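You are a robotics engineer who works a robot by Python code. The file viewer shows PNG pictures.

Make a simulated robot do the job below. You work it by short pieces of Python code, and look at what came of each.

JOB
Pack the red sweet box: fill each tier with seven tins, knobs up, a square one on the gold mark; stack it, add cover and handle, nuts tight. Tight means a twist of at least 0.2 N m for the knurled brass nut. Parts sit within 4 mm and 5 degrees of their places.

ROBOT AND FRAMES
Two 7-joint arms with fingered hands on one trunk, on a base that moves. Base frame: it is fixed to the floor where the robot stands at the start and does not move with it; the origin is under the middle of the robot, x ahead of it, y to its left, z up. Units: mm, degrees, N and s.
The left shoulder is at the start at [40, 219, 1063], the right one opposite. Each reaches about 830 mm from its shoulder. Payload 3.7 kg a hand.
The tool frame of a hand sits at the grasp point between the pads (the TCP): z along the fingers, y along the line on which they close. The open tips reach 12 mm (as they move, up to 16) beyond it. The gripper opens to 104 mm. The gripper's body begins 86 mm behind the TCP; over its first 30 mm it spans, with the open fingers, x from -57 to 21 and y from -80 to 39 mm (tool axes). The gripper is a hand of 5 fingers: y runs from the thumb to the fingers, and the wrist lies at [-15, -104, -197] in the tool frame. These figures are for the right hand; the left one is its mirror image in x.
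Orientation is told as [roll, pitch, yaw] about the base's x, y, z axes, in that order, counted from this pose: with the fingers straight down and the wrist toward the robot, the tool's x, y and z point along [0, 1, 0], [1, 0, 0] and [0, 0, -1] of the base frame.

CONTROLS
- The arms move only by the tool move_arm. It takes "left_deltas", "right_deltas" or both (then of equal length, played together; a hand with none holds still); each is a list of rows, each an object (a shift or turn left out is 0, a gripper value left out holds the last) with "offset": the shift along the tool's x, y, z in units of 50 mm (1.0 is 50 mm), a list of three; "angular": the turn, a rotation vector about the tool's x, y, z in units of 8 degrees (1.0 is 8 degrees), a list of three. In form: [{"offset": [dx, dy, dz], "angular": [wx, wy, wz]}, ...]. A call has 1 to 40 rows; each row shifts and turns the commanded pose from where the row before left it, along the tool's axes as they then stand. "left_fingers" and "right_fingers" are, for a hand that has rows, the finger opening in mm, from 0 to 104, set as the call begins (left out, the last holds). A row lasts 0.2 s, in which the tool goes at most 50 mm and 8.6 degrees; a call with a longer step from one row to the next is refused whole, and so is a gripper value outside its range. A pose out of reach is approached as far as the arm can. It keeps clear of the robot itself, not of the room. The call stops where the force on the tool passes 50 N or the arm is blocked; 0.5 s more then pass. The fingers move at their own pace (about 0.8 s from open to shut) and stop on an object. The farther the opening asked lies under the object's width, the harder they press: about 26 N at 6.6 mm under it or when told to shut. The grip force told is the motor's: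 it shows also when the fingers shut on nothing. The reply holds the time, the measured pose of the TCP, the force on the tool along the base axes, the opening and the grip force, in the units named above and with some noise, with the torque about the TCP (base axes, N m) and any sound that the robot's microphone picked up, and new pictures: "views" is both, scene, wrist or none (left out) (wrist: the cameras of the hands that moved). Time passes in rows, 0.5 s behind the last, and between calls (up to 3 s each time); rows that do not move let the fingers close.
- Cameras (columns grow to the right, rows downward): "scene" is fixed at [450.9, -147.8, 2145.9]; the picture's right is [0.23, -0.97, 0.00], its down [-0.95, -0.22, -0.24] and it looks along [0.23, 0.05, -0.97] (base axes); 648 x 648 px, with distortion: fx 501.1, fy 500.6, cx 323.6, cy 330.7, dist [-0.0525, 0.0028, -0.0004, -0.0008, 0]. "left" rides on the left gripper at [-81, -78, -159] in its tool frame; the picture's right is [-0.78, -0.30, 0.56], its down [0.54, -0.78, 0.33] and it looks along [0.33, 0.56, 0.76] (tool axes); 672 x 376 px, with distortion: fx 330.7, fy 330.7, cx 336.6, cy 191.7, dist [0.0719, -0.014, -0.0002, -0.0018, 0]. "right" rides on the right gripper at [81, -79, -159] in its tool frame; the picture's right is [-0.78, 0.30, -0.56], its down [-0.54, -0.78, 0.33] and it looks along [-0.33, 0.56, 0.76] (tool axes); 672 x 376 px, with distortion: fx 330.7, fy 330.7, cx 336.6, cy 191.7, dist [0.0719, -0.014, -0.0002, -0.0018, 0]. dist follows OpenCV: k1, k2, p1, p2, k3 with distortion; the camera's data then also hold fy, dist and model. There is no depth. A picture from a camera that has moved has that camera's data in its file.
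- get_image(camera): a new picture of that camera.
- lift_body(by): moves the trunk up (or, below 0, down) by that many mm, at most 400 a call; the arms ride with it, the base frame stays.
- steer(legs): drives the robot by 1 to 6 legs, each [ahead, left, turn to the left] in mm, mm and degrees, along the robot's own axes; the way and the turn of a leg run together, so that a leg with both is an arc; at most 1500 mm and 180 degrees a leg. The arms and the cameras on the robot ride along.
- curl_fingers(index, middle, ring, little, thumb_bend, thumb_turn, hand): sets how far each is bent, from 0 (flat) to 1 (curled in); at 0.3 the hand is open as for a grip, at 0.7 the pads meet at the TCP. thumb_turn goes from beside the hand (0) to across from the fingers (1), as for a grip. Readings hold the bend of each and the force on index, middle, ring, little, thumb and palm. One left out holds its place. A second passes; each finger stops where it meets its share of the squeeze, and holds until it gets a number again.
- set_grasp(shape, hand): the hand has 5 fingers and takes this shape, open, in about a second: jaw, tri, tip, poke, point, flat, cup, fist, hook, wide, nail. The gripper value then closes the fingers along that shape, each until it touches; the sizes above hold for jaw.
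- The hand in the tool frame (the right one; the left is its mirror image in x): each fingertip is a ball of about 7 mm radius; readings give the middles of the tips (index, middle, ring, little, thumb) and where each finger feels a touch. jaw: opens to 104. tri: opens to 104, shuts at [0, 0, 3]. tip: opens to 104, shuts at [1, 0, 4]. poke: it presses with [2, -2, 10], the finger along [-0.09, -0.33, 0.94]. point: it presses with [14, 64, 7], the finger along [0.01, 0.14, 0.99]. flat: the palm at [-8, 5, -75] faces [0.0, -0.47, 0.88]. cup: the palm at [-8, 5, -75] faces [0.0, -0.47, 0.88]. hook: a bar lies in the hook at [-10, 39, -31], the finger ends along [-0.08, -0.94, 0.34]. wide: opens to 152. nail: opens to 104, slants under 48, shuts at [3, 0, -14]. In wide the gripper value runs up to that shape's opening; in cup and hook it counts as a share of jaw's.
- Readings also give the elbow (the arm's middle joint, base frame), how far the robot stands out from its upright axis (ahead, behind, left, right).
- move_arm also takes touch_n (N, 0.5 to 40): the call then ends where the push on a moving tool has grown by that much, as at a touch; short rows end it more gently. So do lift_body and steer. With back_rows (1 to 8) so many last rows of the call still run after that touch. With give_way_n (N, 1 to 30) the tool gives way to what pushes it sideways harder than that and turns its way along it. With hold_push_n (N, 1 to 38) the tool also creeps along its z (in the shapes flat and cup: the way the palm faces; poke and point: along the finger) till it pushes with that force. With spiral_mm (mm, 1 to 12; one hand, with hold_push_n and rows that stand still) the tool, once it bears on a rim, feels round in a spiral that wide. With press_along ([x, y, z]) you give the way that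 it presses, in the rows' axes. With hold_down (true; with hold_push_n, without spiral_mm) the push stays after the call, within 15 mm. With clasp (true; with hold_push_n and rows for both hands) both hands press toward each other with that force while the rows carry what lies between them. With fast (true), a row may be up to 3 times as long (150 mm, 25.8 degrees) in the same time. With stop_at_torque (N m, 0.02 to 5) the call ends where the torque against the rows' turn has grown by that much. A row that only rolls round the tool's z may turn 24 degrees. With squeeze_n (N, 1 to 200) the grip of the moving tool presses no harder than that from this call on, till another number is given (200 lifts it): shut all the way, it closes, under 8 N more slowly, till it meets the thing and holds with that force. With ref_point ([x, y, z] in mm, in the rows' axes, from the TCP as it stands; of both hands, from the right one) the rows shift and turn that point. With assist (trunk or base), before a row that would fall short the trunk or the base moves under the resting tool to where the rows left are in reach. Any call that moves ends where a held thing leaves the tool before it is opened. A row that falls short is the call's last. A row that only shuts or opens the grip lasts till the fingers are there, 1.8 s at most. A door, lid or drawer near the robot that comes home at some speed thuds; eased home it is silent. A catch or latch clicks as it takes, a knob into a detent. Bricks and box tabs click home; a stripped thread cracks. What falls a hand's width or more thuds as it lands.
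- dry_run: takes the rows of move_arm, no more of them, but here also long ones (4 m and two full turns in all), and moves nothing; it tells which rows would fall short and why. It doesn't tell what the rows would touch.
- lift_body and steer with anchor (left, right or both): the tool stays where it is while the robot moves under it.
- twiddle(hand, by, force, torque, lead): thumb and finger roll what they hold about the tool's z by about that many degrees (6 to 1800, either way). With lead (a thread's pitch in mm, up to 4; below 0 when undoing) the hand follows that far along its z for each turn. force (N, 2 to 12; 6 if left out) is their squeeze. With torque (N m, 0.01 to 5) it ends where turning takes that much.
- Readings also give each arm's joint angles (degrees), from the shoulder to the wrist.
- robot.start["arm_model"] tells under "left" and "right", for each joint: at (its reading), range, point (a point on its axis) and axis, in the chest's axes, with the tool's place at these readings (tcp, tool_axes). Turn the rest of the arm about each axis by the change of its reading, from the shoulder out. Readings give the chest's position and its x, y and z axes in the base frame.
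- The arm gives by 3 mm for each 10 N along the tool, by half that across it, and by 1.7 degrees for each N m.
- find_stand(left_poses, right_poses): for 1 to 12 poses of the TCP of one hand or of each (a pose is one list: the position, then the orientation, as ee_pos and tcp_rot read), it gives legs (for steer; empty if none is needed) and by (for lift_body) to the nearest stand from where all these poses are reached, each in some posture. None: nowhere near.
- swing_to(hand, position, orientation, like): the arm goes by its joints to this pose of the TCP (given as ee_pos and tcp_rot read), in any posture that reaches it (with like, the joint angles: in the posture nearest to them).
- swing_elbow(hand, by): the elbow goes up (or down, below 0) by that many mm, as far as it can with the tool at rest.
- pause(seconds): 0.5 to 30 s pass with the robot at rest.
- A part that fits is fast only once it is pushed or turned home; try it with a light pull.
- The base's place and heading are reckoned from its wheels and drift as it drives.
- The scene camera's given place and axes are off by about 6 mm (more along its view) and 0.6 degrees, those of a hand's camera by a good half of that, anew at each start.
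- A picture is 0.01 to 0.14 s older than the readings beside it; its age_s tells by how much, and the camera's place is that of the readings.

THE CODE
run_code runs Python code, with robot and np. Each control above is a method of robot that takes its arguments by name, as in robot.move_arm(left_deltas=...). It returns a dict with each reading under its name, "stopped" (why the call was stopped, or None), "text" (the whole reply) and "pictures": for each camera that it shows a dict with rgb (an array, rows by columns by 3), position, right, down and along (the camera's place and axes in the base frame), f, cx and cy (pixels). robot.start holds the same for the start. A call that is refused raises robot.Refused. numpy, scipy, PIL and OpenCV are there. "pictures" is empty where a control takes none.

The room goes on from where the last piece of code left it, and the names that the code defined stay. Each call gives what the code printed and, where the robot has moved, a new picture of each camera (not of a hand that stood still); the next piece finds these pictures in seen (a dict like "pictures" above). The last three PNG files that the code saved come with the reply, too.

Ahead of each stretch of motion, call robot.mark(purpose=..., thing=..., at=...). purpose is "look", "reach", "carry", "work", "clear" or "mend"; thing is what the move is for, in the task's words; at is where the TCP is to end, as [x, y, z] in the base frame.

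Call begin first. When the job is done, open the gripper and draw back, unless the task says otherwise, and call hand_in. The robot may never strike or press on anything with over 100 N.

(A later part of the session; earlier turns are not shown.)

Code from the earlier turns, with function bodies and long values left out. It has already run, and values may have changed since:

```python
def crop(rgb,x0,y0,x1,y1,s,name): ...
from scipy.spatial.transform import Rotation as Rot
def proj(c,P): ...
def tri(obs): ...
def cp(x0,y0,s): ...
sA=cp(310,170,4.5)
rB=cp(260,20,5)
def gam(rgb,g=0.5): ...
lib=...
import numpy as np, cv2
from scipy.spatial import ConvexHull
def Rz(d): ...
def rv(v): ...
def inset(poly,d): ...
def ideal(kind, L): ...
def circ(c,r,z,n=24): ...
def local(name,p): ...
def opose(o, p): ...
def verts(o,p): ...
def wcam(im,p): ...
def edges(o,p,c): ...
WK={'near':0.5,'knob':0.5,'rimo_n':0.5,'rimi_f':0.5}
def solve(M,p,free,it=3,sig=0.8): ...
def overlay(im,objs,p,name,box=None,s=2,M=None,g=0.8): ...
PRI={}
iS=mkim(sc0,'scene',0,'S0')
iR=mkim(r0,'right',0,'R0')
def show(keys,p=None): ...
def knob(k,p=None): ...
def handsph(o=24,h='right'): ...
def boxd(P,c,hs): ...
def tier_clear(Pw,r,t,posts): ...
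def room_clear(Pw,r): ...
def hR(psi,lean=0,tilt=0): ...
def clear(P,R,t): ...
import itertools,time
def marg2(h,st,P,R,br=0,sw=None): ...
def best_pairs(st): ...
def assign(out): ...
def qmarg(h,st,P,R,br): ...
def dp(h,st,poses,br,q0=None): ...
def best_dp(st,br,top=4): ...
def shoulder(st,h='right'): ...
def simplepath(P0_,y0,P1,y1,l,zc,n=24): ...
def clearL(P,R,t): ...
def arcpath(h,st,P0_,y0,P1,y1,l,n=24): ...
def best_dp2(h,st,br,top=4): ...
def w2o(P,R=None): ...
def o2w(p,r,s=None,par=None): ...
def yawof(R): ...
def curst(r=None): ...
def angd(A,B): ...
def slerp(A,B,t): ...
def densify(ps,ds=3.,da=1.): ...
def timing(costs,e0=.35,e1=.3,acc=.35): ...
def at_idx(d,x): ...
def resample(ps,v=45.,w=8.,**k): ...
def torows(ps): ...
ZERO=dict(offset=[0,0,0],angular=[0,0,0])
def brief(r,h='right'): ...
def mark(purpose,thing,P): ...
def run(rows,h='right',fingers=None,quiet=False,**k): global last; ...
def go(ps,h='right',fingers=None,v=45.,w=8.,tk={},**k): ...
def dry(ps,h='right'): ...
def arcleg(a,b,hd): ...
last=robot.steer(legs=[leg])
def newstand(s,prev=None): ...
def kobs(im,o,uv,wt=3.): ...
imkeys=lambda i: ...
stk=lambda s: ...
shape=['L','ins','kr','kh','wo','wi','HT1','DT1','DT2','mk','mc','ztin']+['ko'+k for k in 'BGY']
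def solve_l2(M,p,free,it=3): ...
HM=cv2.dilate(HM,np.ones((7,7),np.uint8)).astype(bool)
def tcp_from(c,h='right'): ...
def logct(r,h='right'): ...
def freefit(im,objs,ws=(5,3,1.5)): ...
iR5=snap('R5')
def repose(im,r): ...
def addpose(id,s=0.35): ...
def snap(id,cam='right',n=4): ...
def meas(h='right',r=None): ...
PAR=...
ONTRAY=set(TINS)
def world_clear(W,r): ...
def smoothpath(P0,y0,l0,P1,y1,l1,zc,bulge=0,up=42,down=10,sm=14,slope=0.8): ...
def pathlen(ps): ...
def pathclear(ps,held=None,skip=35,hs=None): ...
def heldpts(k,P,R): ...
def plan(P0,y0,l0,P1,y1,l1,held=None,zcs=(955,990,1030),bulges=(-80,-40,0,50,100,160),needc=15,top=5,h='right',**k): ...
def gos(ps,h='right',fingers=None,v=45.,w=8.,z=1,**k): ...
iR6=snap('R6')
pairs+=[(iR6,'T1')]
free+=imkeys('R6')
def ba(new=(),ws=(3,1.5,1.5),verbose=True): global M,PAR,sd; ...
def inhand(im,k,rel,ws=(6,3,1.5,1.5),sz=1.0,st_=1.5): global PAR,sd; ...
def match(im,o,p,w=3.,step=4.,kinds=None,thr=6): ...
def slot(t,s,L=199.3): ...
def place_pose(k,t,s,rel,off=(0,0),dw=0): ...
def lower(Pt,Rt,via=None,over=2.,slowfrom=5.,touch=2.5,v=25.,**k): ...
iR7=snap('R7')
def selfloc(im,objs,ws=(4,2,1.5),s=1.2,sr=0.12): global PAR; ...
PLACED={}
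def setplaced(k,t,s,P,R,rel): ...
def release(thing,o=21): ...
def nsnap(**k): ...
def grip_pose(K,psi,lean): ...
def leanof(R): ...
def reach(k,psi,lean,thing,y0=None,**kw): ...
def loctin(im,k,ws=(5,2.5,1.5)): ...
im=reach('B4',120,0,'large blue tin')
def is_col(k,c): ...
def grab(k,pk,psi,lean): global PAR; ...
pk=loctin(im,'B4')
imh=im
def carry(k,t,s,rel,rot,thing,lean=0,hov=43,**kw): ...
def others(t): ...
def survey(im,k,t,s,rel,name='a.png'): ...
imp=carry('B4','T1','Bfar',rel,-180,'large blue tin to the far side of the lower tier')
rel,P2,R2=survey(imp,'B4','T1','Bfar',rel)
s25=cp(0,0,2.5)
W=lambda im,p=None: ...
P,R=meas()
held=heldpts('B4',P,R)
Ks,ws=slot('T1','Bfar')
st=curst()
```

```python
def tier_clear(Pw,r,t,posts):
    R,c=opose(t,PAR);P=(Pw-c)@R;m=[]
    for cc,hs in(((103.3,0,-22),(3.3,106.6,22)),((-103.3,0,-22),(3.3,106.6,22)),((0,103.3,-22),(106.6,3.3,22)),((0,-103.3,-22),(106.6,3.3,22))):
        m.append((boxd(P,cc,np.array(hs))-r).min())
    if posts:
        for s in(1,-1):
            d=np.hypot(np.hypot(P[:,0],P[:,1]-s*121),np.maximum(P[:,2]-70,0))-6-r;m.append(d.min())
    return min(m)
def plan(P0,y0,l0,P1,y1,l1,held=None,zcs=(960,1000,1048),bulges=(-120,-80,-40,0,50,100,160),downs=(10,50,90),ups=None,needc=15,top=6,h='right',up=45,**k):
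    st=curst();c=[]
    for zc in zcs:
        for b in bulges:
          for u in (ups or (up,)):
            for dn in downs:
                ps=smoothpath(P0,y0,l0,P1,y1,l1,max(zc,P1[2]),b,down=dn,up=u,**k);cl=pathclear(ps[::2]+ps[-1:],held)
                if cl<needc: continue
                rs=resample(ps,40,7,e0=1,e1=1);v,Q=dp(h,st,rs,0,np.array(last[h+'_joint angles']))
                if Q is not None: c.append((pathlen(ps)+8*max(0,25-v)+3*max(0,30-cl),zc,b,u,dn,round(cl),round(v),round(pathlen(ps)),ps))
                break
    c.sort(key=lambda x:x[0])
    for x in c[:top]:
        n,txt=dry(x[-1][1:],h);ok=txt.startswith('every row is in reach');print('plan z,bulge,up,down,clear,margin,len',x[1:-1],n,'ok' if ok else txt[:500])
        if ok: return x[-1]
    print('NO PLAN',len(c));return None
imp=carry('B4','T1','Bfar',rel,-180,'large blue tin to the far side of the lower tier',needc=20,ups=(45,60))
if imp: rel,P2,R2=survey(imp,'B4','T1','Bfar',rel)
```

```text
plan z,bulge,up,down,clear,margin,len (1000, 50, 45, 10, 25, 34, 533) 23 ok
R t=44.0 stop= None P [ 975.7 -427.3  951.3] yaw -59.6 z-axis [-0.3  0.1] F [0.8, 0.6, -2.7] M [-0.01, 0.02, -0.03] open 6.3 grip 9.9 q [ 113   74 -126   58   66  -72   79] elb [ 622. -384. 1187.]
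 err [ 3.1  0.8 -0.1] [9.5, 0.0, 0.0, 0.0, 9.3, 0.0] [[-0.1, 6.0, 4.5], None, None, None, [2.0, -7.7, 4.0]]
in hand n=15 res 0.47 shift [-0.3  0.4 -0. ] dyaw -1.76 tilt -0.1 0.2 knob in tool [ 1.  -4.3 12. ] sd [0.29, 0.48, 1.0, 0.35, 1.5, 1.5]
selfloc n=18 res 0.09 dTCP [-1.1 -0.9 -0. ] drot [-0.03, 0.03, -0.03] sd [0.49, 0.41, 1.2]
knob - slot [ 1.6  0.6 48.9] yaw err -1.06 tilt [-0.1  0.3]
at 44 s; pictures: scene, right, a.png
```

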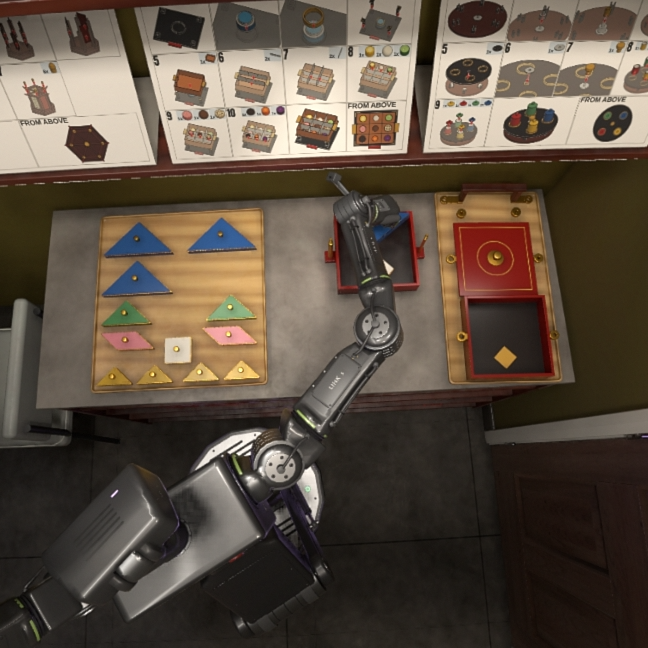

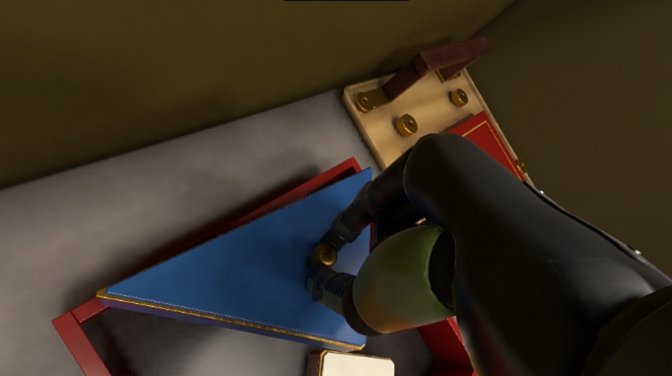

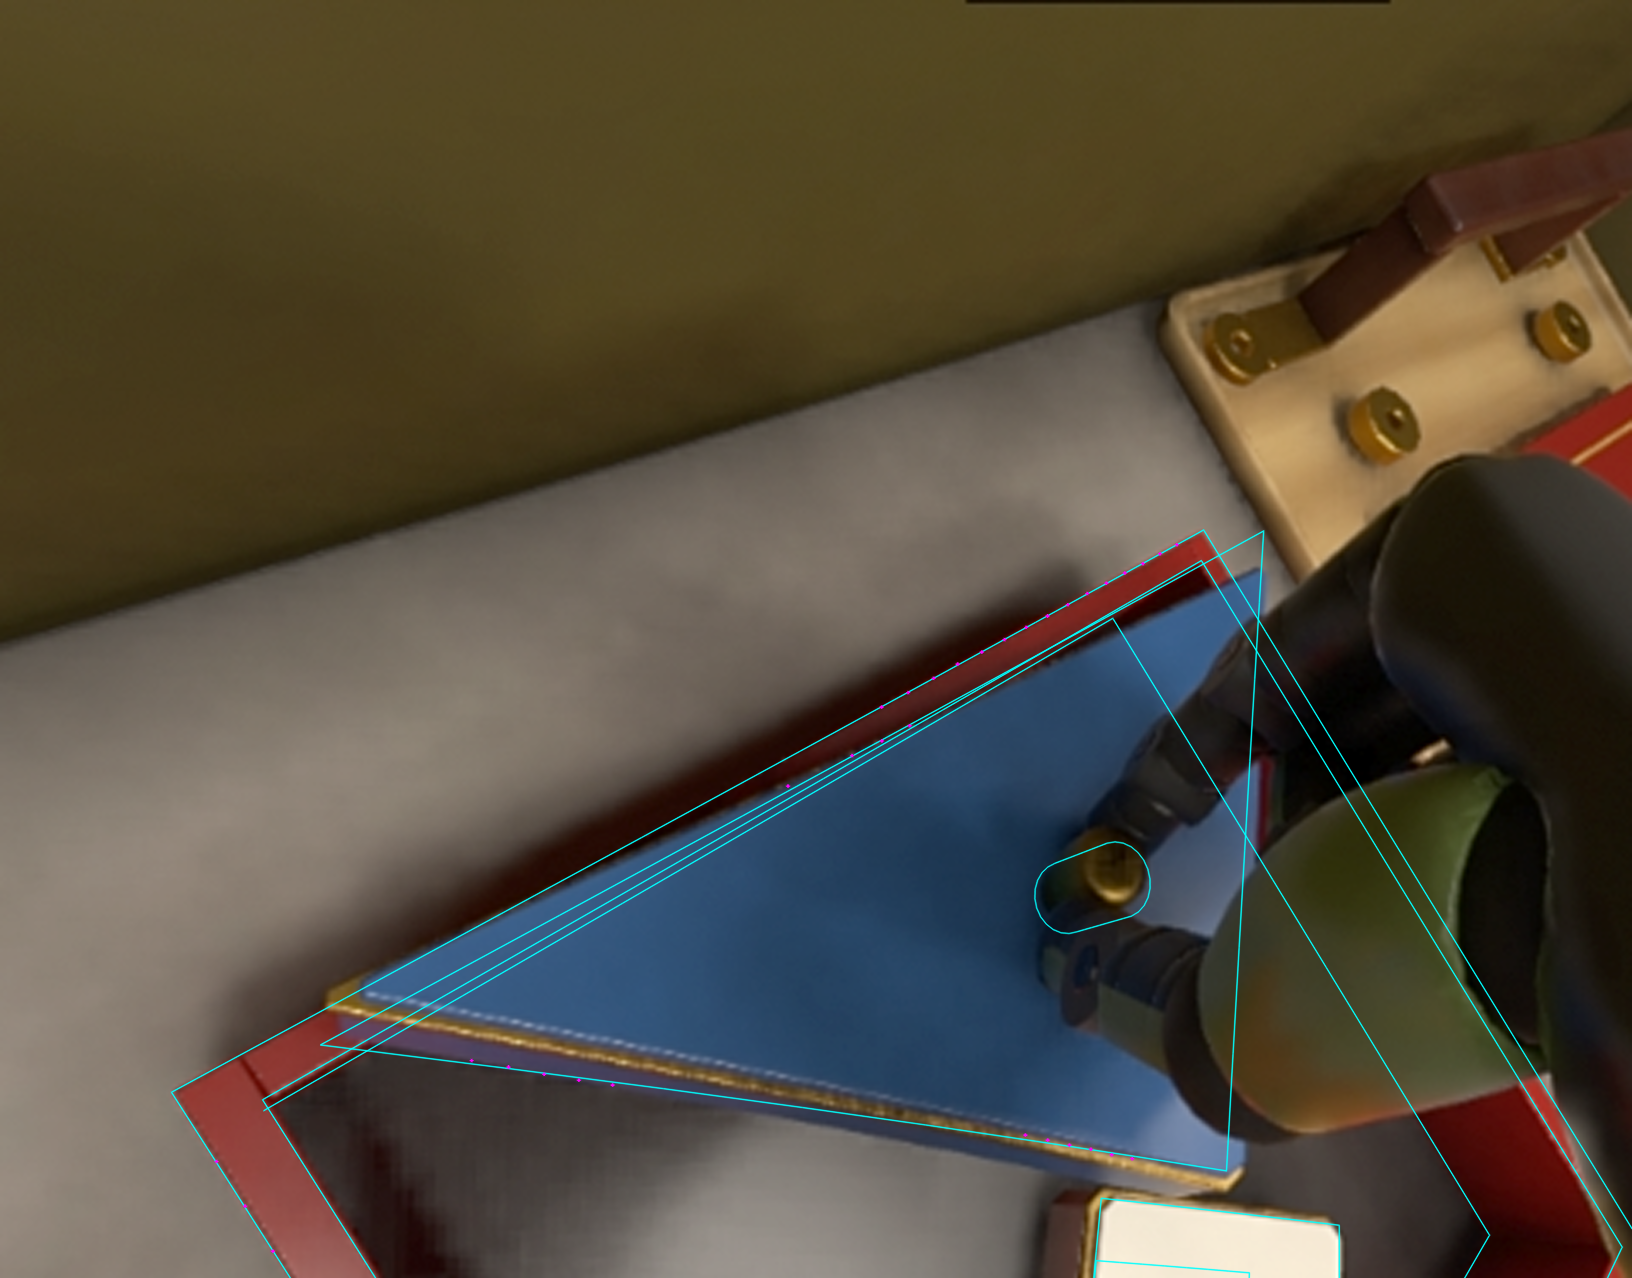

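```python
def vobs(im,o,i,uv,wt=1.): return (im,o,np.array([[i,i,0,1,0,uv[0],uv[1],wt],[i,i,0,0,1,uv[0],uv[1],wt]],float))
def inhand(im,k,rel,ws=(3,1.5,1.5),sz=1.0,st_=4.,search=True):
    P,R=meas(r=im['r']);o=k+'_h';t=P+R@rel[0];Rw=R@rel[1];ko=np.array([PAR['ko'+k[0]],0,9.]);piv=t+Rw@ko
    ks=[o+f for f in('.a','.b','.z','.w','.rx','.ry')]
    def mk(Rn):
        w=np.degrees(np.arctan2(Rn[1,0],Rn[0,0]));v=np.degrees(Rot.from_matrix(Rn@Rz(w).T).as_rotvec());tt=piv-Rn@ko
        p=dict(PAR);p.update(zip(ks,[*tt,w,v[0],v[1]]))
        for f in imkeys(im['id']): p[f]=0.
        return p
    p0=mk(Rw);best=None
    cands=[(0,0)]+([(a,b) for a in(-6,-3,0,3,6) for b in(-8,-4,0,4,8) if (a,b)!=(0,0)] if search else [])
    yax=R[:,1]*[1,1,0];yax/=np.linalg.norm(yax)
    sc=[]
    for a,b in cands:
        p=mk(rv([0,0,a])@rv(yax*b)@Rw);sc.append((len(match(im,o,p,w=4,step=6,kinds=('near','far')))-0.01*(abs(a)+abs(b)),a,b,p))
    sc.sort(key=lambda x:-x[0])
    for _,a,b,p in sc[:4]:
        PRI.update({o+'.z':(p[o+'.z'],sz),o+'.rx':(p0[o+'.rx'],st_),o+'.ry':(p0[o+'.ry'],st_),o+'.a':(p[o+'.a'],2),o+'.b':(p[o+'.b'],2),o+'.w':(p0[o+'.w'],6)})
        for w in (5,)+tuple(ws):
            M_=[(im,o,match(im,o,p,w=w,step=2.5,kinds=('near','far','knob')))];M_[0][2][M_[0][2][:,0]>=(6 if k[0] in 'BGY' else 8),7]=0.15;p,sd_,r=solve(M_,p,ks,sig=0.5)
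        score=(np.abs(r)<0.5).sum()
        if best is None or score>best[0]: best=(score,p,sd_,r,M_)
    _,p,sd_,r,M_=best;Rw2,t2=opose(o,p);kn=t2+Rw2@[p['ko'+k[0]],0,0]
    print('in hand n=%d res %.2f'%(len(r),np.std(r)),'dyaw %.2f'%(p[o+'.w']-p0[o+'.w']),'tilt %.1f %.1f'%(p[o+'.rx'],p[o+'.ry']),'knob in tool',R.T@(kn-P),'sd',np.round([sd_[x] for x in ks],2).tolist())
    inhand.p=p;inhand.M=M_
    return R.T@(t2-P),R.T@Rw2
rel,P2,R2=survey(imp,'B4','T1','Bfar',rel)
crop(gam(imp['c']['rgb'],0.5),270,200,400,330,9,'b.png')
```

```text
in hand n=54 res 0.23 dyaw -3.53 tilt 1.6 3.8 knob in tool [-0.8 -3.6 11.9] sd [0.15, 0.41, 1.0, 0.45, 3.77, 1.7]
selfloc n=21 res 0.14 dTCP [-1.  -0.9 -0. ] drot [-0.02, 0.03, -0.07] sd [0.46, 0.41, 1.2]
knob - slot [ 0.5 -1.  48.9] yaw err -4.58 tilt [1.6 3.8]
at 44 s; pictures: a.png, b.png
```

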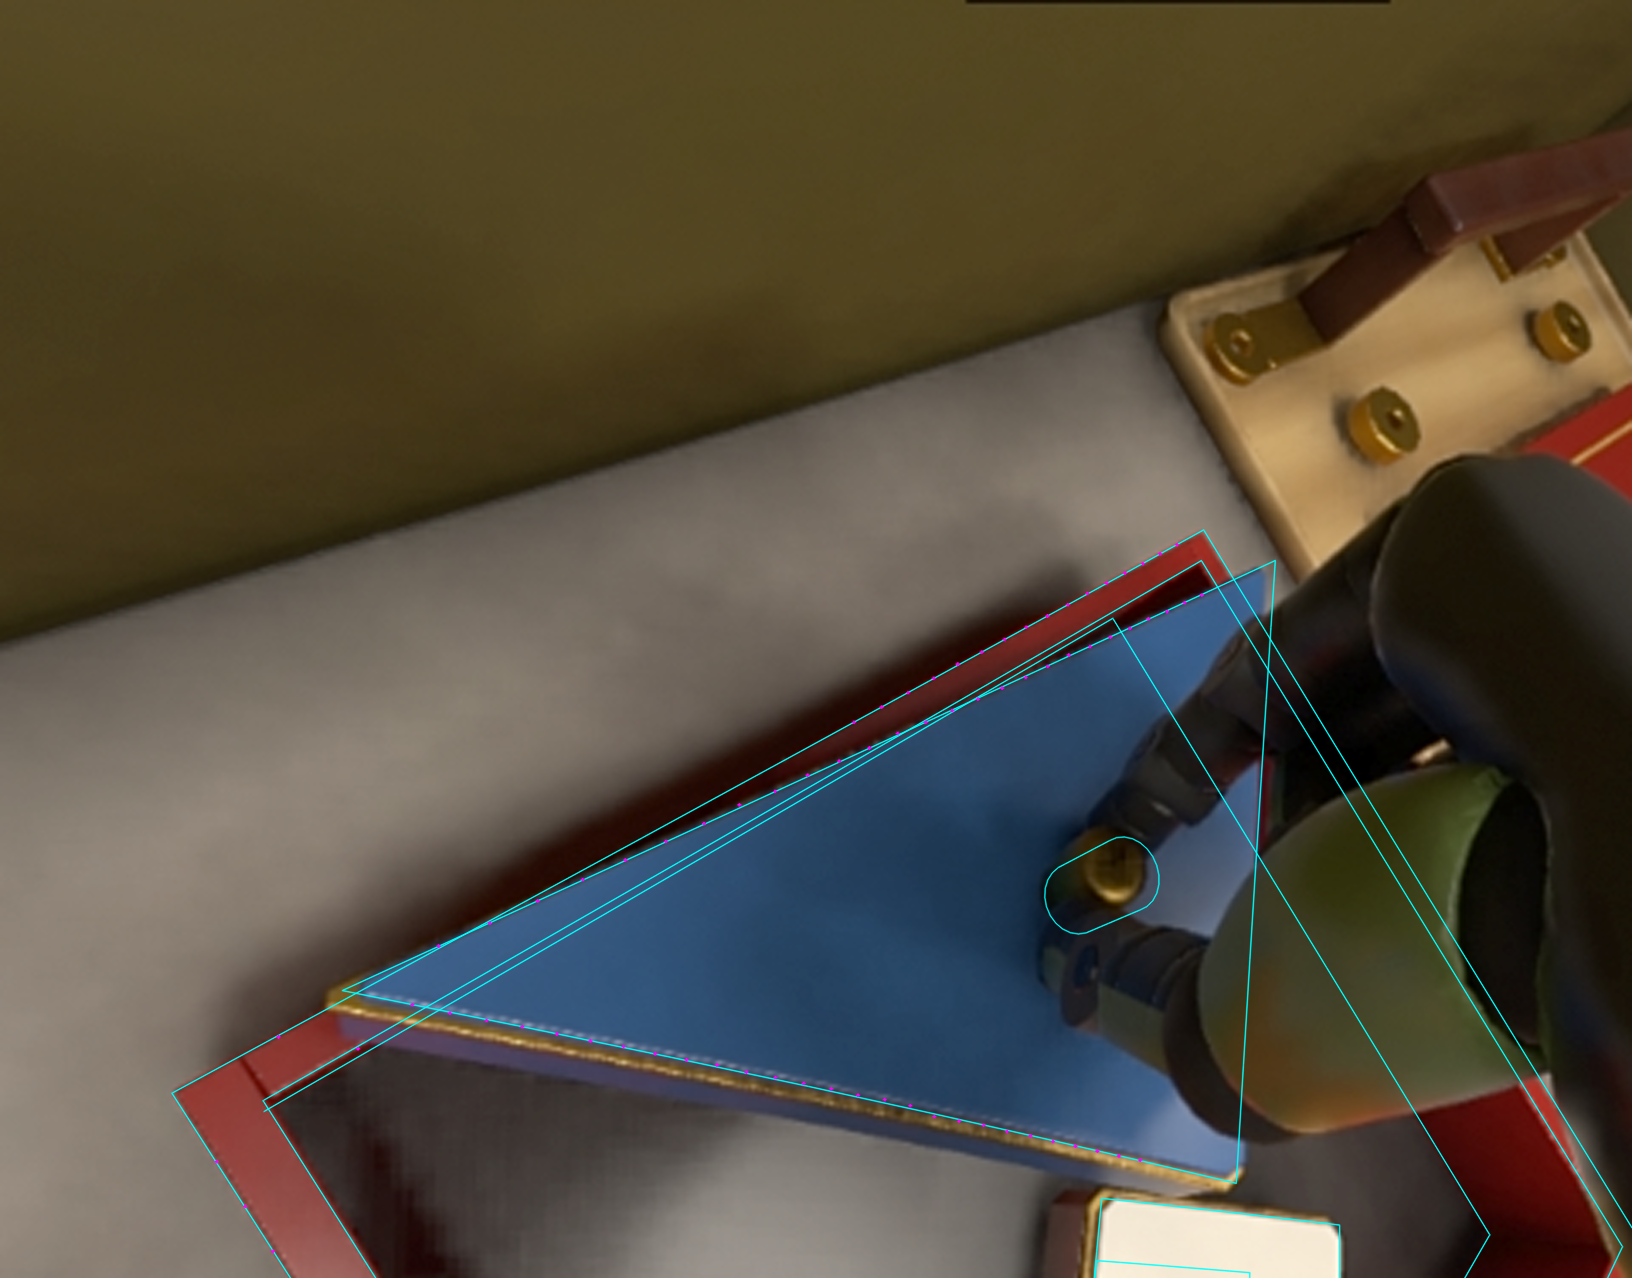

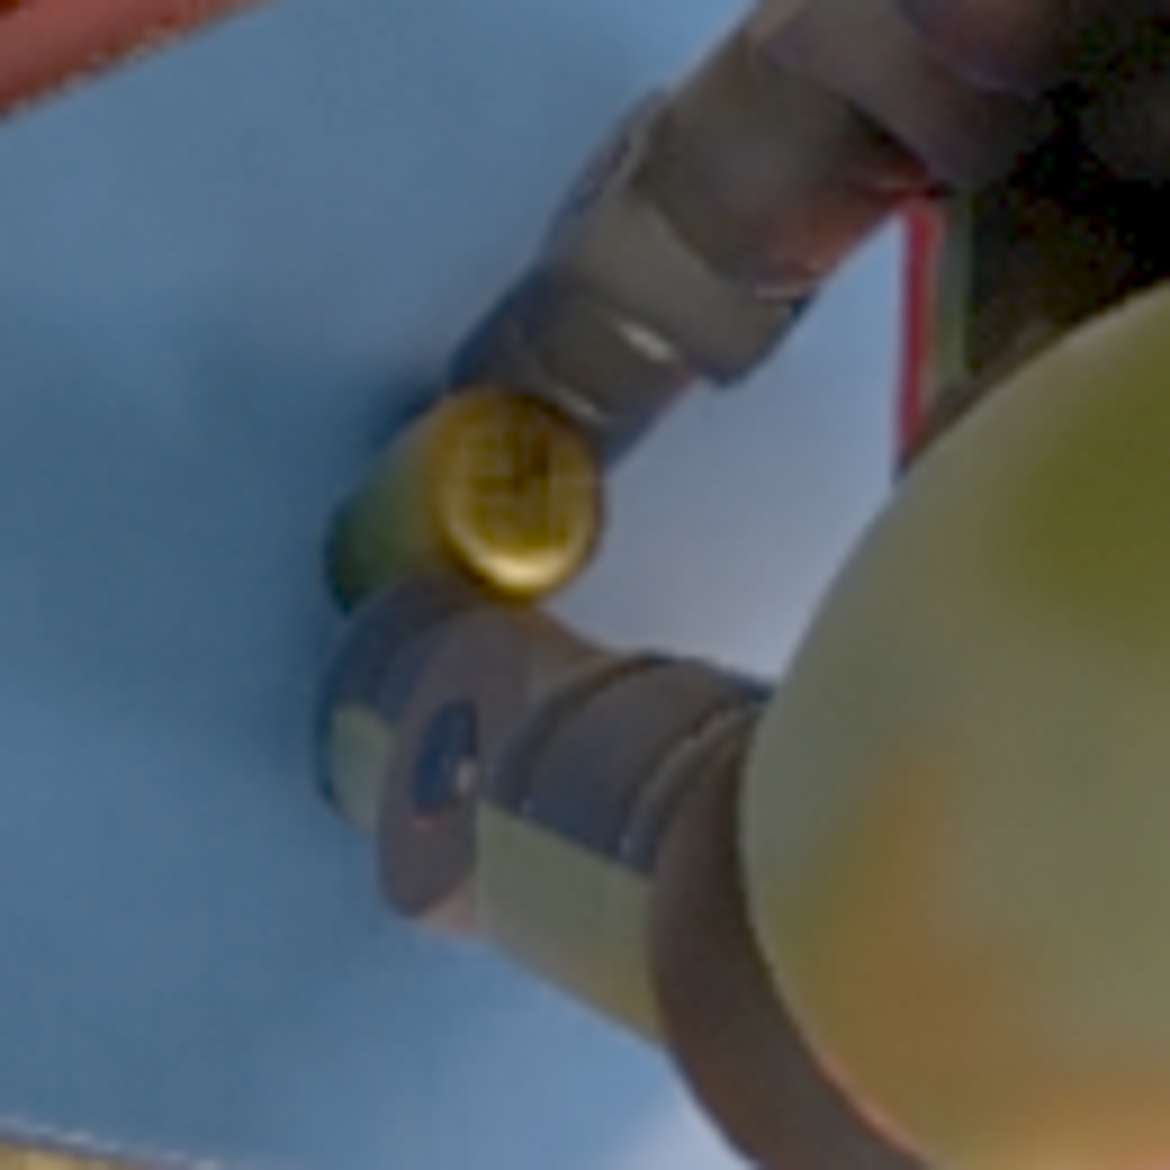

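```python
_local=local
def local(name,p):
    k=name[0]
    if k in 'BGYWP':
        id_=ideal(k,p['L']);poly=inset(id_,p['ins']);pn=inset(id_,p['insn']);n=len(poly);ko=(p['ko'+k],0)
        return np.r_[np.c_[poly,np.zeros(n)],np.c_[pn,np.full(n,-p['th'])],circ(ko,p['kr'],p['kh']),circ(ko,p['kr2'],0),np.c_[pn,np.full(n,-p['zn'])]]
    return _local(name,p)
_edges=edges
def edges(o,p,c):
    k=o[0]
    if k not in 'BGYWP': return _edges(o,p,c)
    V=verts(o,p);E=[];n=3 if k in 'BGY' else 4;b=2*n;up=np.cross(V[1]-V[0],V[2]-V[1]);up/=np.linalg.norm(up)
    for i in range(n):
        j=(i+1)%n
        if np.cross(V[j]-V[i],up)@(c['position']-V[i])>0: E.append((b+48+i,b+48+j,'near'))
        else: E.append((i,j,'far'))
    uv=proj(c,V[b:b+48]);h=ConvexHull(uv).vertices[::-1]
    for i in range(len(h)): E.append((b+h[i],b+h[(i+1)%len(h)],'knob'))
    return V,E
PAR.update(insn=2.2,zn=1.5,kr2=5.8);WK['near']=0.8
HP=np.zeros((376,672),np.uint8);b9=lambda L:np.array([[270+x/9,200+y/9] for x,y in L])
cv2.fillPoly(HP,[np.r_[b9([(450,380),(530,270),(620,130),(760,0)]),[(375,172),(405,146),(420,130),(460,130),(540,180),(672,270),(672,376),(455,376),(448,322),(380,337),(352,328)],b9([(470,950),(380,900),(315,780),(330,640),(400,585),(520,605),(640,650),(770,680),(900,500),(945,430),(950,195),(890,210),(730,390),(610,470),(560,400),(500,380)])].round().astype(np.int32)],1)
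HP=cv2.dilate(HP,np.ones((5,5),np.uint8)).astype(bool)
pairs+=[(imh,k) for k in('B4','G2','P2','W2','P1','G1')]+[(iR7,'T1'),(iR5,'W2'),(iR5,'P1'),(iR5,'Y2')];free+=imkeys(imh['id'])+imkeys('R7')+imkeys('R5')+['insn','zn','kr2'];shape+=['insn','zn','kr2']
for i in ('R3','R4','R5','R6','R7',imh['id']): 
    for f in 'xyz': PRI[i+'.'+f]=(0,0.6)
t0=time.time();ba('all',ws=(2.5,1.5));print(time.time()-t0)
for i in ('R3','R4','R5','R6','R7',imh['id']): show(imkeys(i))
imp['mask']=HP
rel=inhand(imp,'B4',rel,sz=1.5);overlay(imp,['B4_h'],inhand.p,'a.png',(80,140,400,376),5,inhand.M,g=0.6)
```

```text
BA 6009 0.307
rc.x=1.24(1.11)  rc.y=-0.70(0.76)  rc.z=0.55(1.53)  rc.rx=0.15(0.08)  rc.ry=0.18(0.06)  rc.rz=-0.16(0.09)
L=199.14(0.68)  ins=2.24(0.10)  kr=6.88(0.09)  kh=16.11(0.21)  wo=106.75(0.31)  wi=100.30(0.29)  HT1=47.50(0.69)  DT1=41.27(0.23)  DT2=41.82(1.29)  mk=30.51(0.57)  mc=50.34(0.61)  ztin=887.06(2.04)  koB=8.20(0.26)  koG=5.80(0.17)  koY=4.50(0.14)  insn=2.20(0.12)  zn=0.08(0.14)  kr2=5.75(0.08)
s1.a=-1.41(1.02)  s1.b=0.39(1.14)  s1.w=0.27(0.08)
T1.a=913.79(1.35)  T1.b=-424.49(1.52)  T1.z=911.82(2.12)  T1.w=0.51(0.15)
T2.a=665.15(1.67)  T2.b=-752.63(2.19)  T2.z=909.21(4.36)  T2.w=-1.41(0.27)
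30.919880628585815
R3.x=0.20(0.34)  R3.y=-0.29(0.32)  R3.z=-1.03(0.31)  R3.rx=-0.05(0.06)  R3.ry=0.01(0.06)  R3.rz=0.01(0.04)
R4.x=0.18(0.33)  R4.y=0.15(0.31)  R4.z=0.69(0.33)  R4.rx=0.00(0.06)  R4.ry=-0.03(0.06)  R4.rz=-0.01(0.04)
R5.x=0.19(0.34)  R5.y=0.16(0.32)  R5.z=0.68(0.35)  R5.rx=0.03(0.06)  R5.ry=-0.01(0.07)  R5.rz=-0.05(0.05)
R6.x=0.32(0.47)  R6.y=-0.10(0.44)  R6.z=0.33(0.43)  R6.rx=0.02(0.06)  R6.ry=-0.01(0.07)  R6.rz=-0.02(0.06)
R7.x=-0.27(0.47)  R7.y=0.22(0.44)  R7.z=-0.32(0.44)  R7.rx=0.05(0.06)  R7.ry=0.04(0.07)  R7.rz=0.02(0.06)
R11.x=-0.68(0.42)  R11.y=-0.56(0.42)  R11.z=-0.15(0.36)  R11.rx=-0.01(0.05)  R11.ry=0.05(0.07)  R11.rz=0.03(0.05)
in hand n=65 res 0.19 dyaw 0.13 tilt 2.6 4.3 knob in tool [ 0.3 -3.4 11.3] sd [0.26, 0.49, 1.32, 0.17, 1.28, 2.13]
at 44 s; pictures: a.png
```

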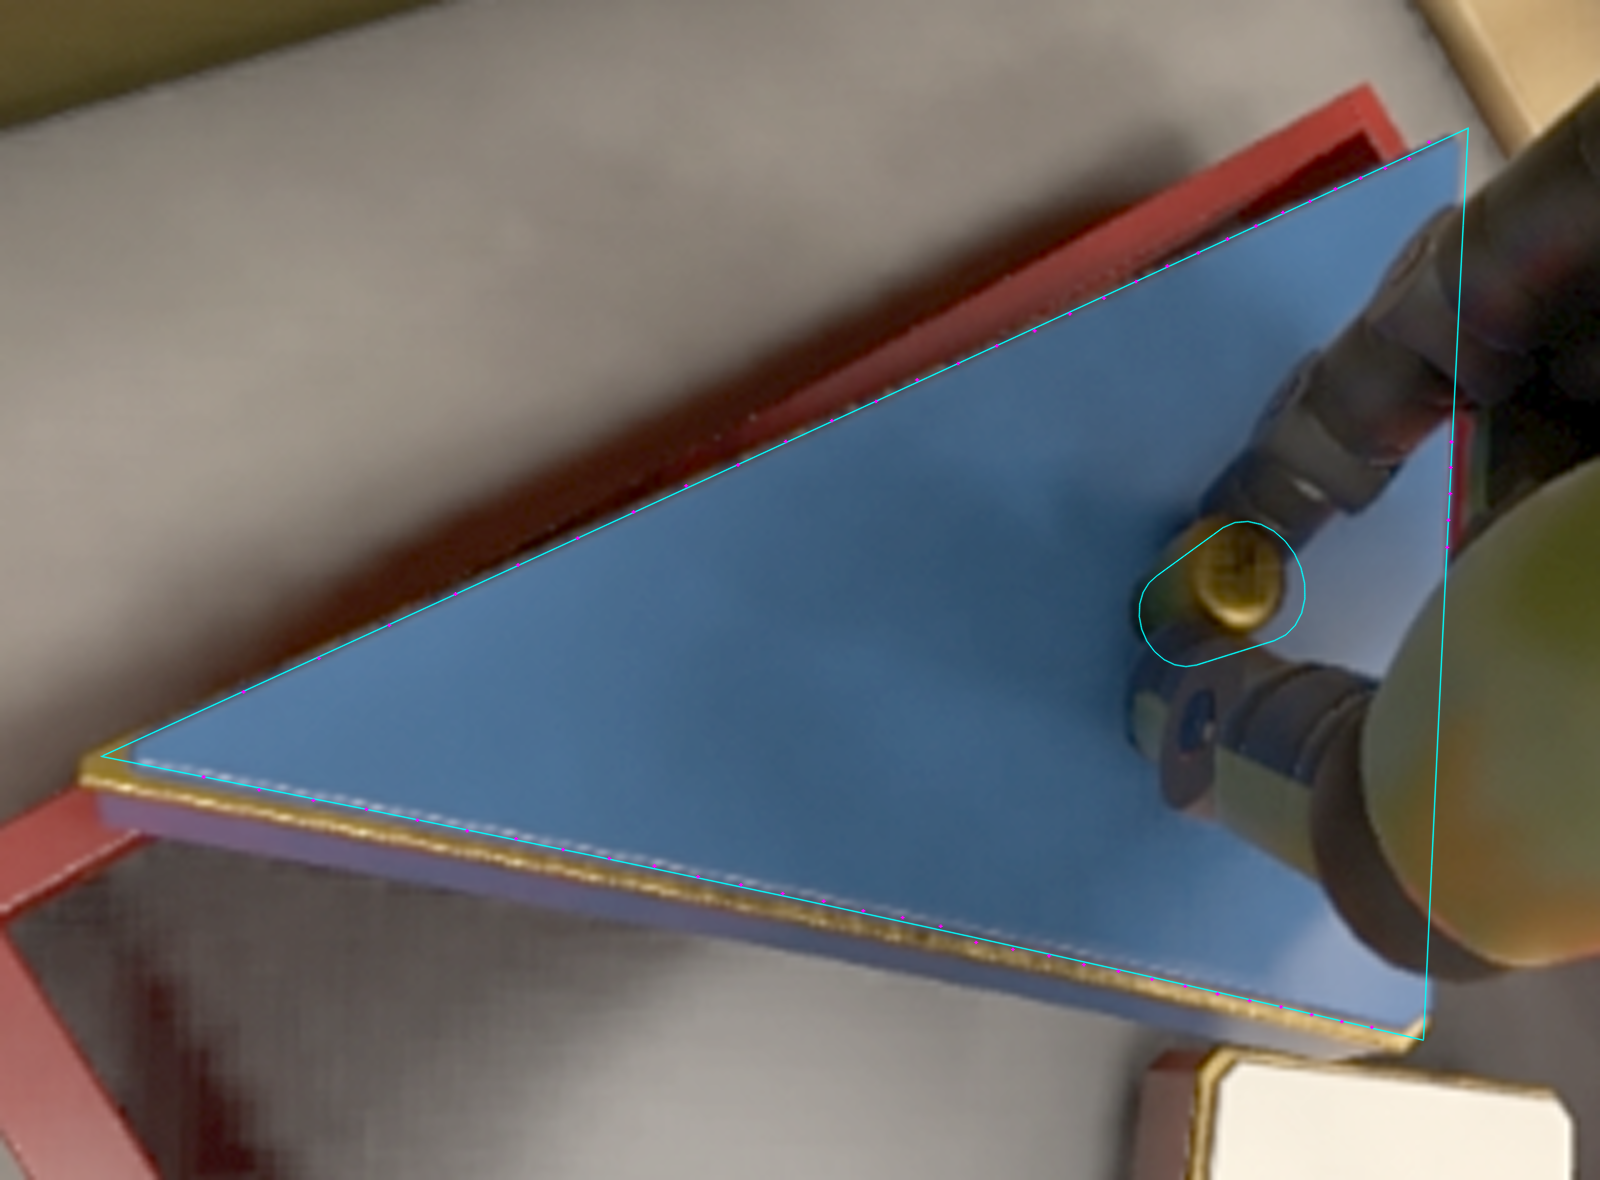

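```python
def local(name,p):
    k=name[0]
    if k in 'BGYWP':
        id_=ideal(k,p['L']);poly=inset(id_,p['ins']);pn=inset(id_,p['insn']);n=len(poly);ko=(p['ko'+k],0)
        return np.r_[np.c_[poly,np.zeros(n)],np.c_[inset(id_,p['insb']),np.full(n,-p['th'])],circ(ko,p['kr'],p['kh']),circ(ko,p['kr2'],0),np.c_[pn,np.full(n,-p['zn'])]]
    return _local(name,p)
def edges(o,p,c):
    k=o[0]
    if k not in 'BGYWP': return _edges(o,p,c)
    V=verts(o,p);E=[];n=3 if k in 'BGY' else 4;b=2*n;up=np.cross(V[1]-V[0],V[2]-V[1]);up/=np.linalg.norm(up)
    for i in range(n):
        j=(i+1)%n;nn=np.cross(V[j]-V[i],up);nn/=np.linalg.norm(nn);d=c['position']-V[i];tn=(nn@d)/(up@d)
        if tn>-0.25: E.append((b+48+i,b+48+j,'near') if tn>0 else (i,j,'far'))
        else: E.append((i,j,'far'))
        if tn>0.2: E.append((n+i,n+j,'tbot'))
    uv=proj(c,V[b:b+48]);h=ConvexHull(uv).vertices[::-1]
    for i in range(len(h)): E.append((b+h[i],b+h[(i+1)%len(h)],'knob'))
    return V,E
def goldish(c): return (c[0]-c[2])/(c.sum()+1e-6)
src=lib[lib.index('def match('):lib.index("WK={")]
src=src.replace("def match(","def _match(").replace("if kind in('near','far'): ok=is_col(k,ci) and (k=='Y' or not is_col(k,co) or kind=='near')",
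"""if kind=='far': ok=is_col(k,ci) and (k=='Y' or not is_col(k,co))
                elif kind=='near': ok=(is_col(k,ci) if k=='Y' else (goldish(co)>goldish(ci)+0.06 and goldish(co)>0.1 and is_col(k,pr[max(0,x-12)])))
                elif kind=='tbot': ok=True""").replace("elif kind=='knob': ok=is_col(k,co)","elif kind=='knob': ok=is_col(k,co) and (not is_col(k,ci) or k=='Y' or ci.sum()<co.sum()*0.85)")
exec(src)
WK.update(tbot=0.5,near=0.8,knob=0.5)
PAR.update(insb=2.2,zn=2.,kr=6.3,kh=16.8,kr2=5.8)
close=[(im,o) for im,o in pairs if im['id'] in('R3','R4','R5',imh['id']) and o[0]!='T']
ks=['ins','insn','zn','insb','th','kr','kr2','kh','koB','koG','koY']+sorted({o+f for im,o in close for f in('.a','.b','.w')})+sum([imkeys(i) for i in('R3','R4','R5',imh['id'])],[])
p=dict(PAR)
for w in(3,2,1.5):
    Mc=[(im,o,match(im,o,p,w=w,step=3)) for im,o in close];p,sd,r=solve(Mc,p,ks,it=2)
print(len(r),np.std(r));show(ks[:11],p)
overlay(iR5,['W2','P1','Y2'],p,'a.png',(40,0,400,260),4.5,Mc);overlay(imh,['B4','G2','P2','W2','P1','G1'],p,'b.png',(0,0,440,350),4,Mc)
```

```text
2552 0.24914647616874944
ins=2.33(0.05)  insn=1.88(0.12)  zn=-0.18(0.20)  insb=1.27(0.14)  th=20.09(0.29)  kr=7.05(0.10)  kr2=5.77(0.09)  kh=15.81(0.22)  koB=8.25(0.32)  koG=5.74(0.18)  koY=4.42(0.19)
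at 44 s; pictures: a.png, b.png
```

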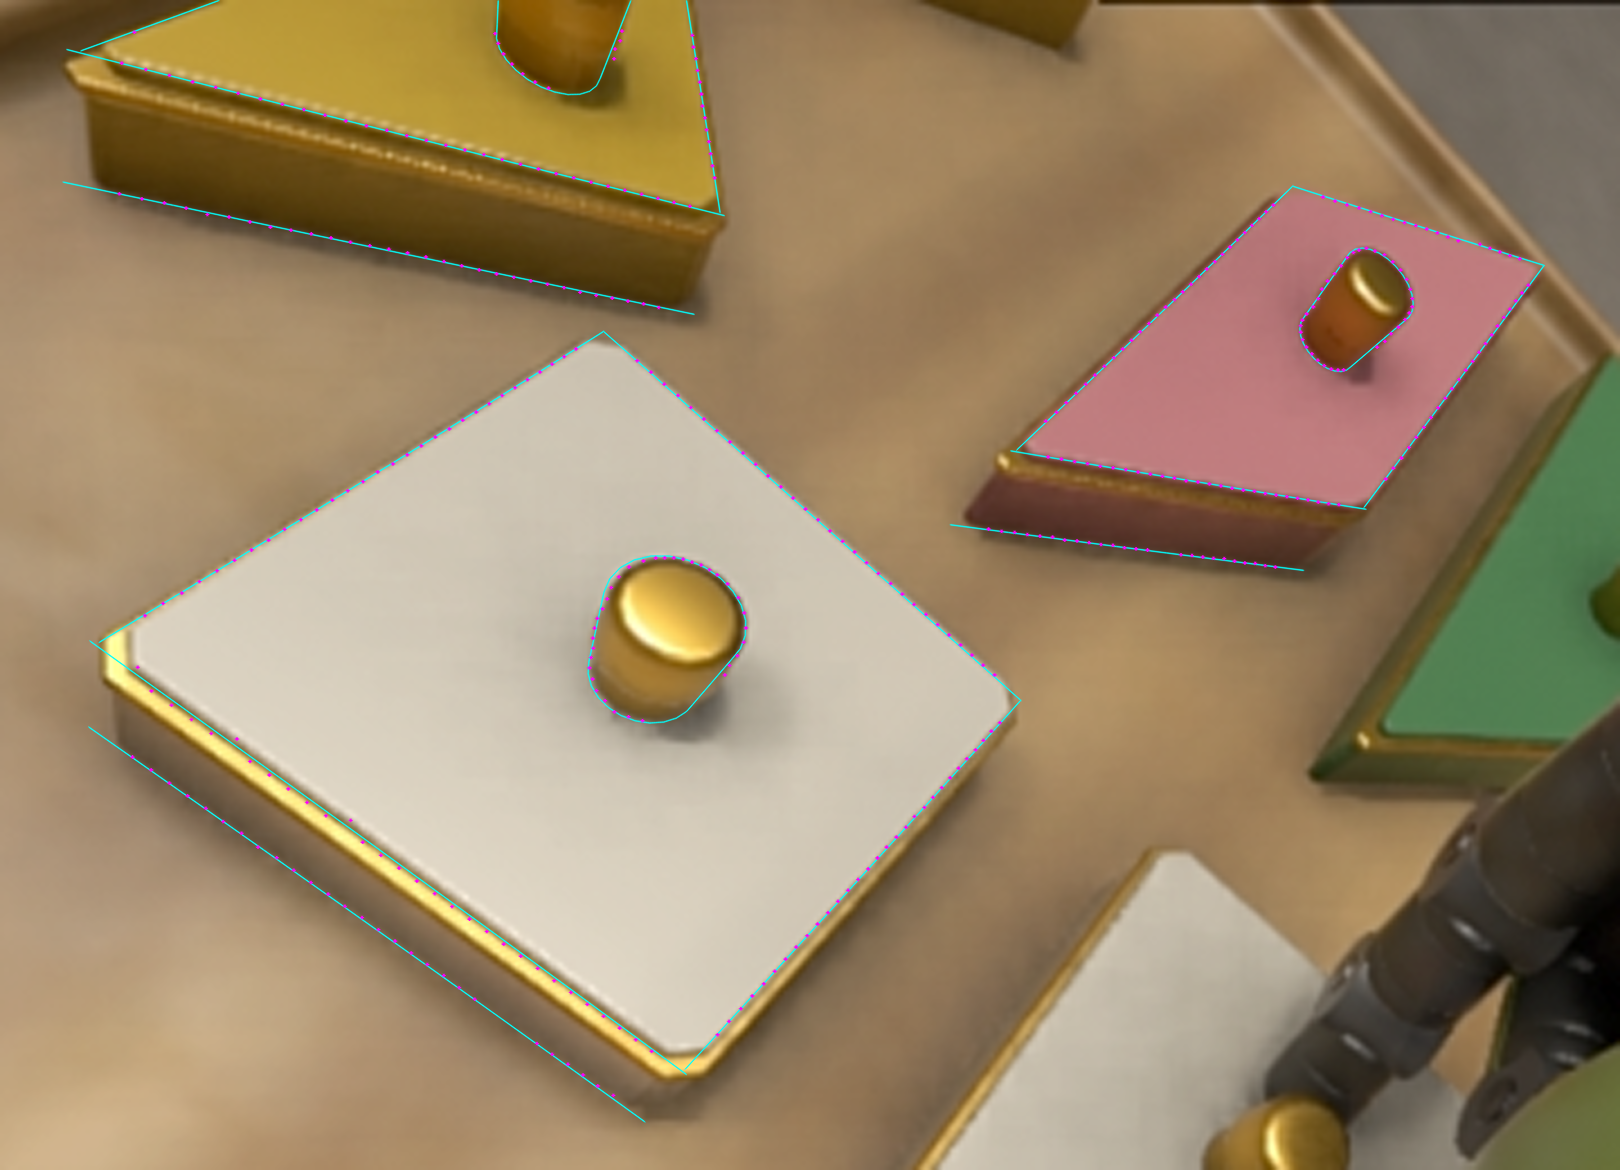

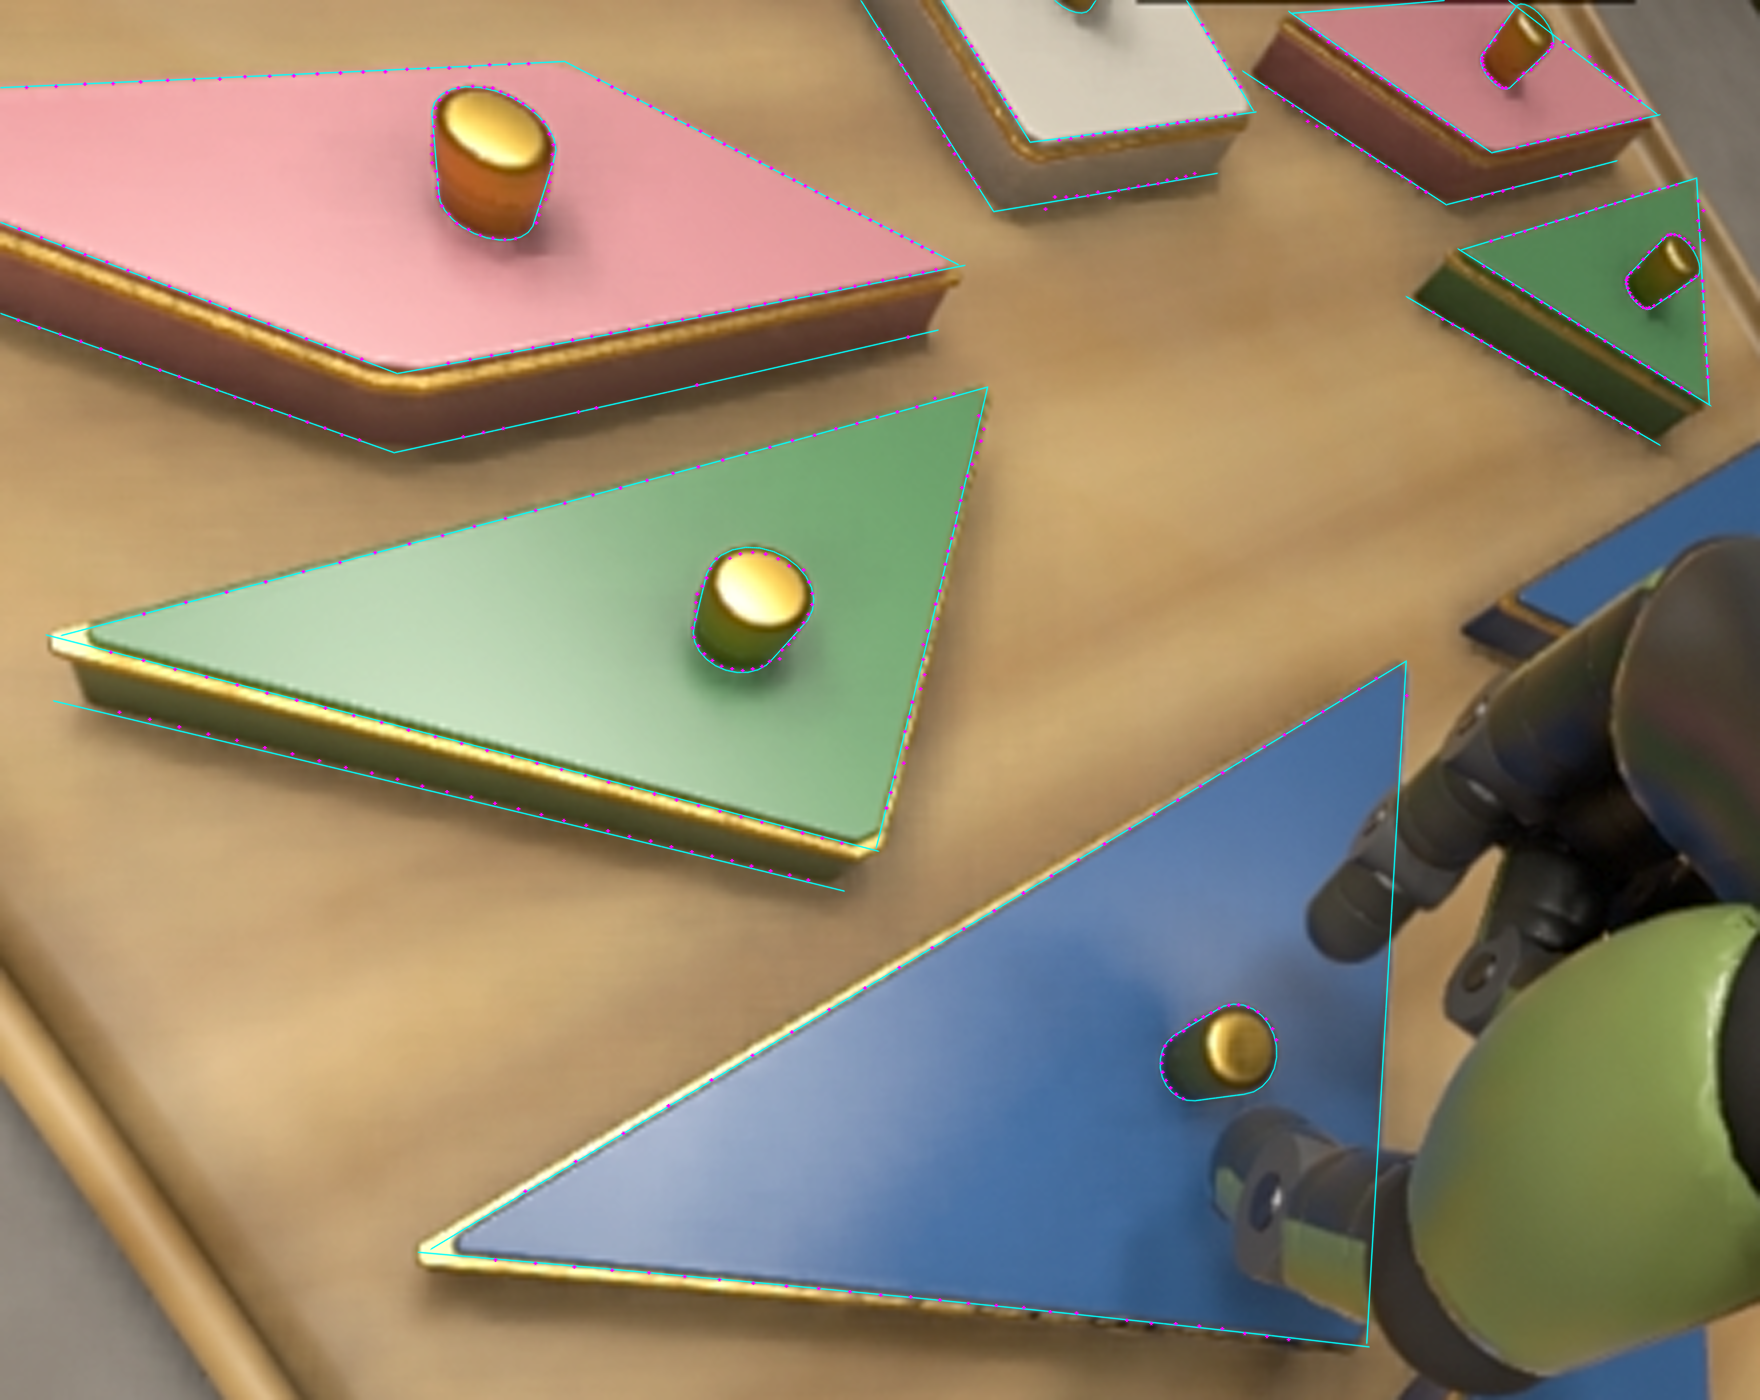

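```python
for k in ['ins','insn','zn','insb','kr','kr2','kh','koB','koG','koY']: PAR[k]=p[k]
free=[f for f in free if f not in ['ins','insn','zn','insb','kr','kr2','kh','koB','koG','koY']]
def inhand(im,k,rel,ws=(3,1.5,1.5),sz=1.0,st_=5.,search=True,extra=None):
    P,R=meas(r=im['r']);o=k+'_h';t=P+R@rel[0];Rw=R@rel[1];ko=np.array([PAR['ko'+k[0]],0,9.]);piv=t+Rw@ko
    ks=[o+f for f in('.a','.b','.z','.w','.rx','.ry')];old=im.get('mask');im['mask']=HP
    def mk(Rn):
        w=np.degrees(np.arctan2(Rn[1,0],Rn[0,0]));v=np.degrees(Rot.from_matrix(Rn@Rz(w).T).as_rotvec());tt=piv-Rn@ko
        p=dict(PAR);p.update(zip(ks,[*tt,w,v[0],v[1]]))
        for f in imkeys(im['id']): p[f]=0.
        return p
    p0=mk(Rw);best=None
    cands=[(0,0)]+([(a,b) for a in(-6,-3,0,3,6) for b in(-9,-6,-3,0,3,6,9) if (a,b)!=(0,0)] if search else [])
    yax=R[:,1]*[1,1,0];yax/=np.linalg.norm(yax);sc=[]
    for a,b in cands:
        p=mk(rv([0,0,a])@rv(yax*b)@Rw);sc.append((len(match(im,o,p,w=4,step=6,kinds=('near','far')))-0.01*(abs(a)+abs(b)),a,b,p))
    sc.sort(key=lambda x:-x[0])
    for _,a,b,p in sc[:6]:
        PRI.update({o+'.z':(p[o+'.z'],sz),o+'.rx':(p0[o+'.rx'],st_),o+'.ry':(p0[o+'.ry'],st_),o+'.a':(p[o+'.a'],2),o+'.b':(p[o+'.b'],2),o+'.w':(p0[o+'.w'],6)})
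        for w in (5,)+tuple(ws):
            M_=[(im,o,match(im,o,p,w=w,step=2.5))]+([extra(o)] if extra else []);p,sd_,r=solve(M_,p,ks,sig=0.5)
        score=(1/(1+(r/0.4)**2)).sum()
        if best is None or score>best[0]: best=(score,p,sd_,r,M_)
    _,p,sd_,r,M_=best;Rw2,t2=opose(o,p);kn=t2+Rw2@[p['ko'+k[0]],0,0];im['mask']=old
    print('in hand n=%d res %.2f'%(len(r),np.std(r)),'dyaw %.2f'%(p[o+'.w']-p0[o+'.w']),'tilt %.1f %.1f'%(p[o+'.rx'],p[o+'.ry']),'knob in tool',R.T@(kn-P),'sd',np.round([sd_[x] for x in ks],2).tolist())
    inhand.p=p;inhand.M=M_
    return R.T@(t2-P),R.T@Rw2
rel=inhand(imp,'B4',rel,sz=1.5);overlay(imp,['B4_h'],inhand.p,'a.png',(80,140,400,376),5,inhand.M,g=0.6)
rel2=inhand(imp,'B4',rel,sz=1.5,extra=lambda o:kobs(imp,o,(327.,254.6),2.));overlay(imp,['B4_h'],inhand.p,'b.png',(80,140,400,376),5,inhand.M,g=0.6)
```

```text
in hand n=98 res 0.28 dyaw -0.35 tilt 0.7 8.0 knob in tool [ 1.1 -3.5 12.5] sd [0.08, 0.1, 0.36, 0.08, 0.37, 0.45]
in hand n=101 res 0.32 dyaw 0.04 tilt 1.0 7.8 knob in tool [ 1.  -3.4 12.3] sd [0.06, 0.1, 0.27, 0.07, 0.27, 0.32]
at 44 s; pictures: a.png, b.png
```

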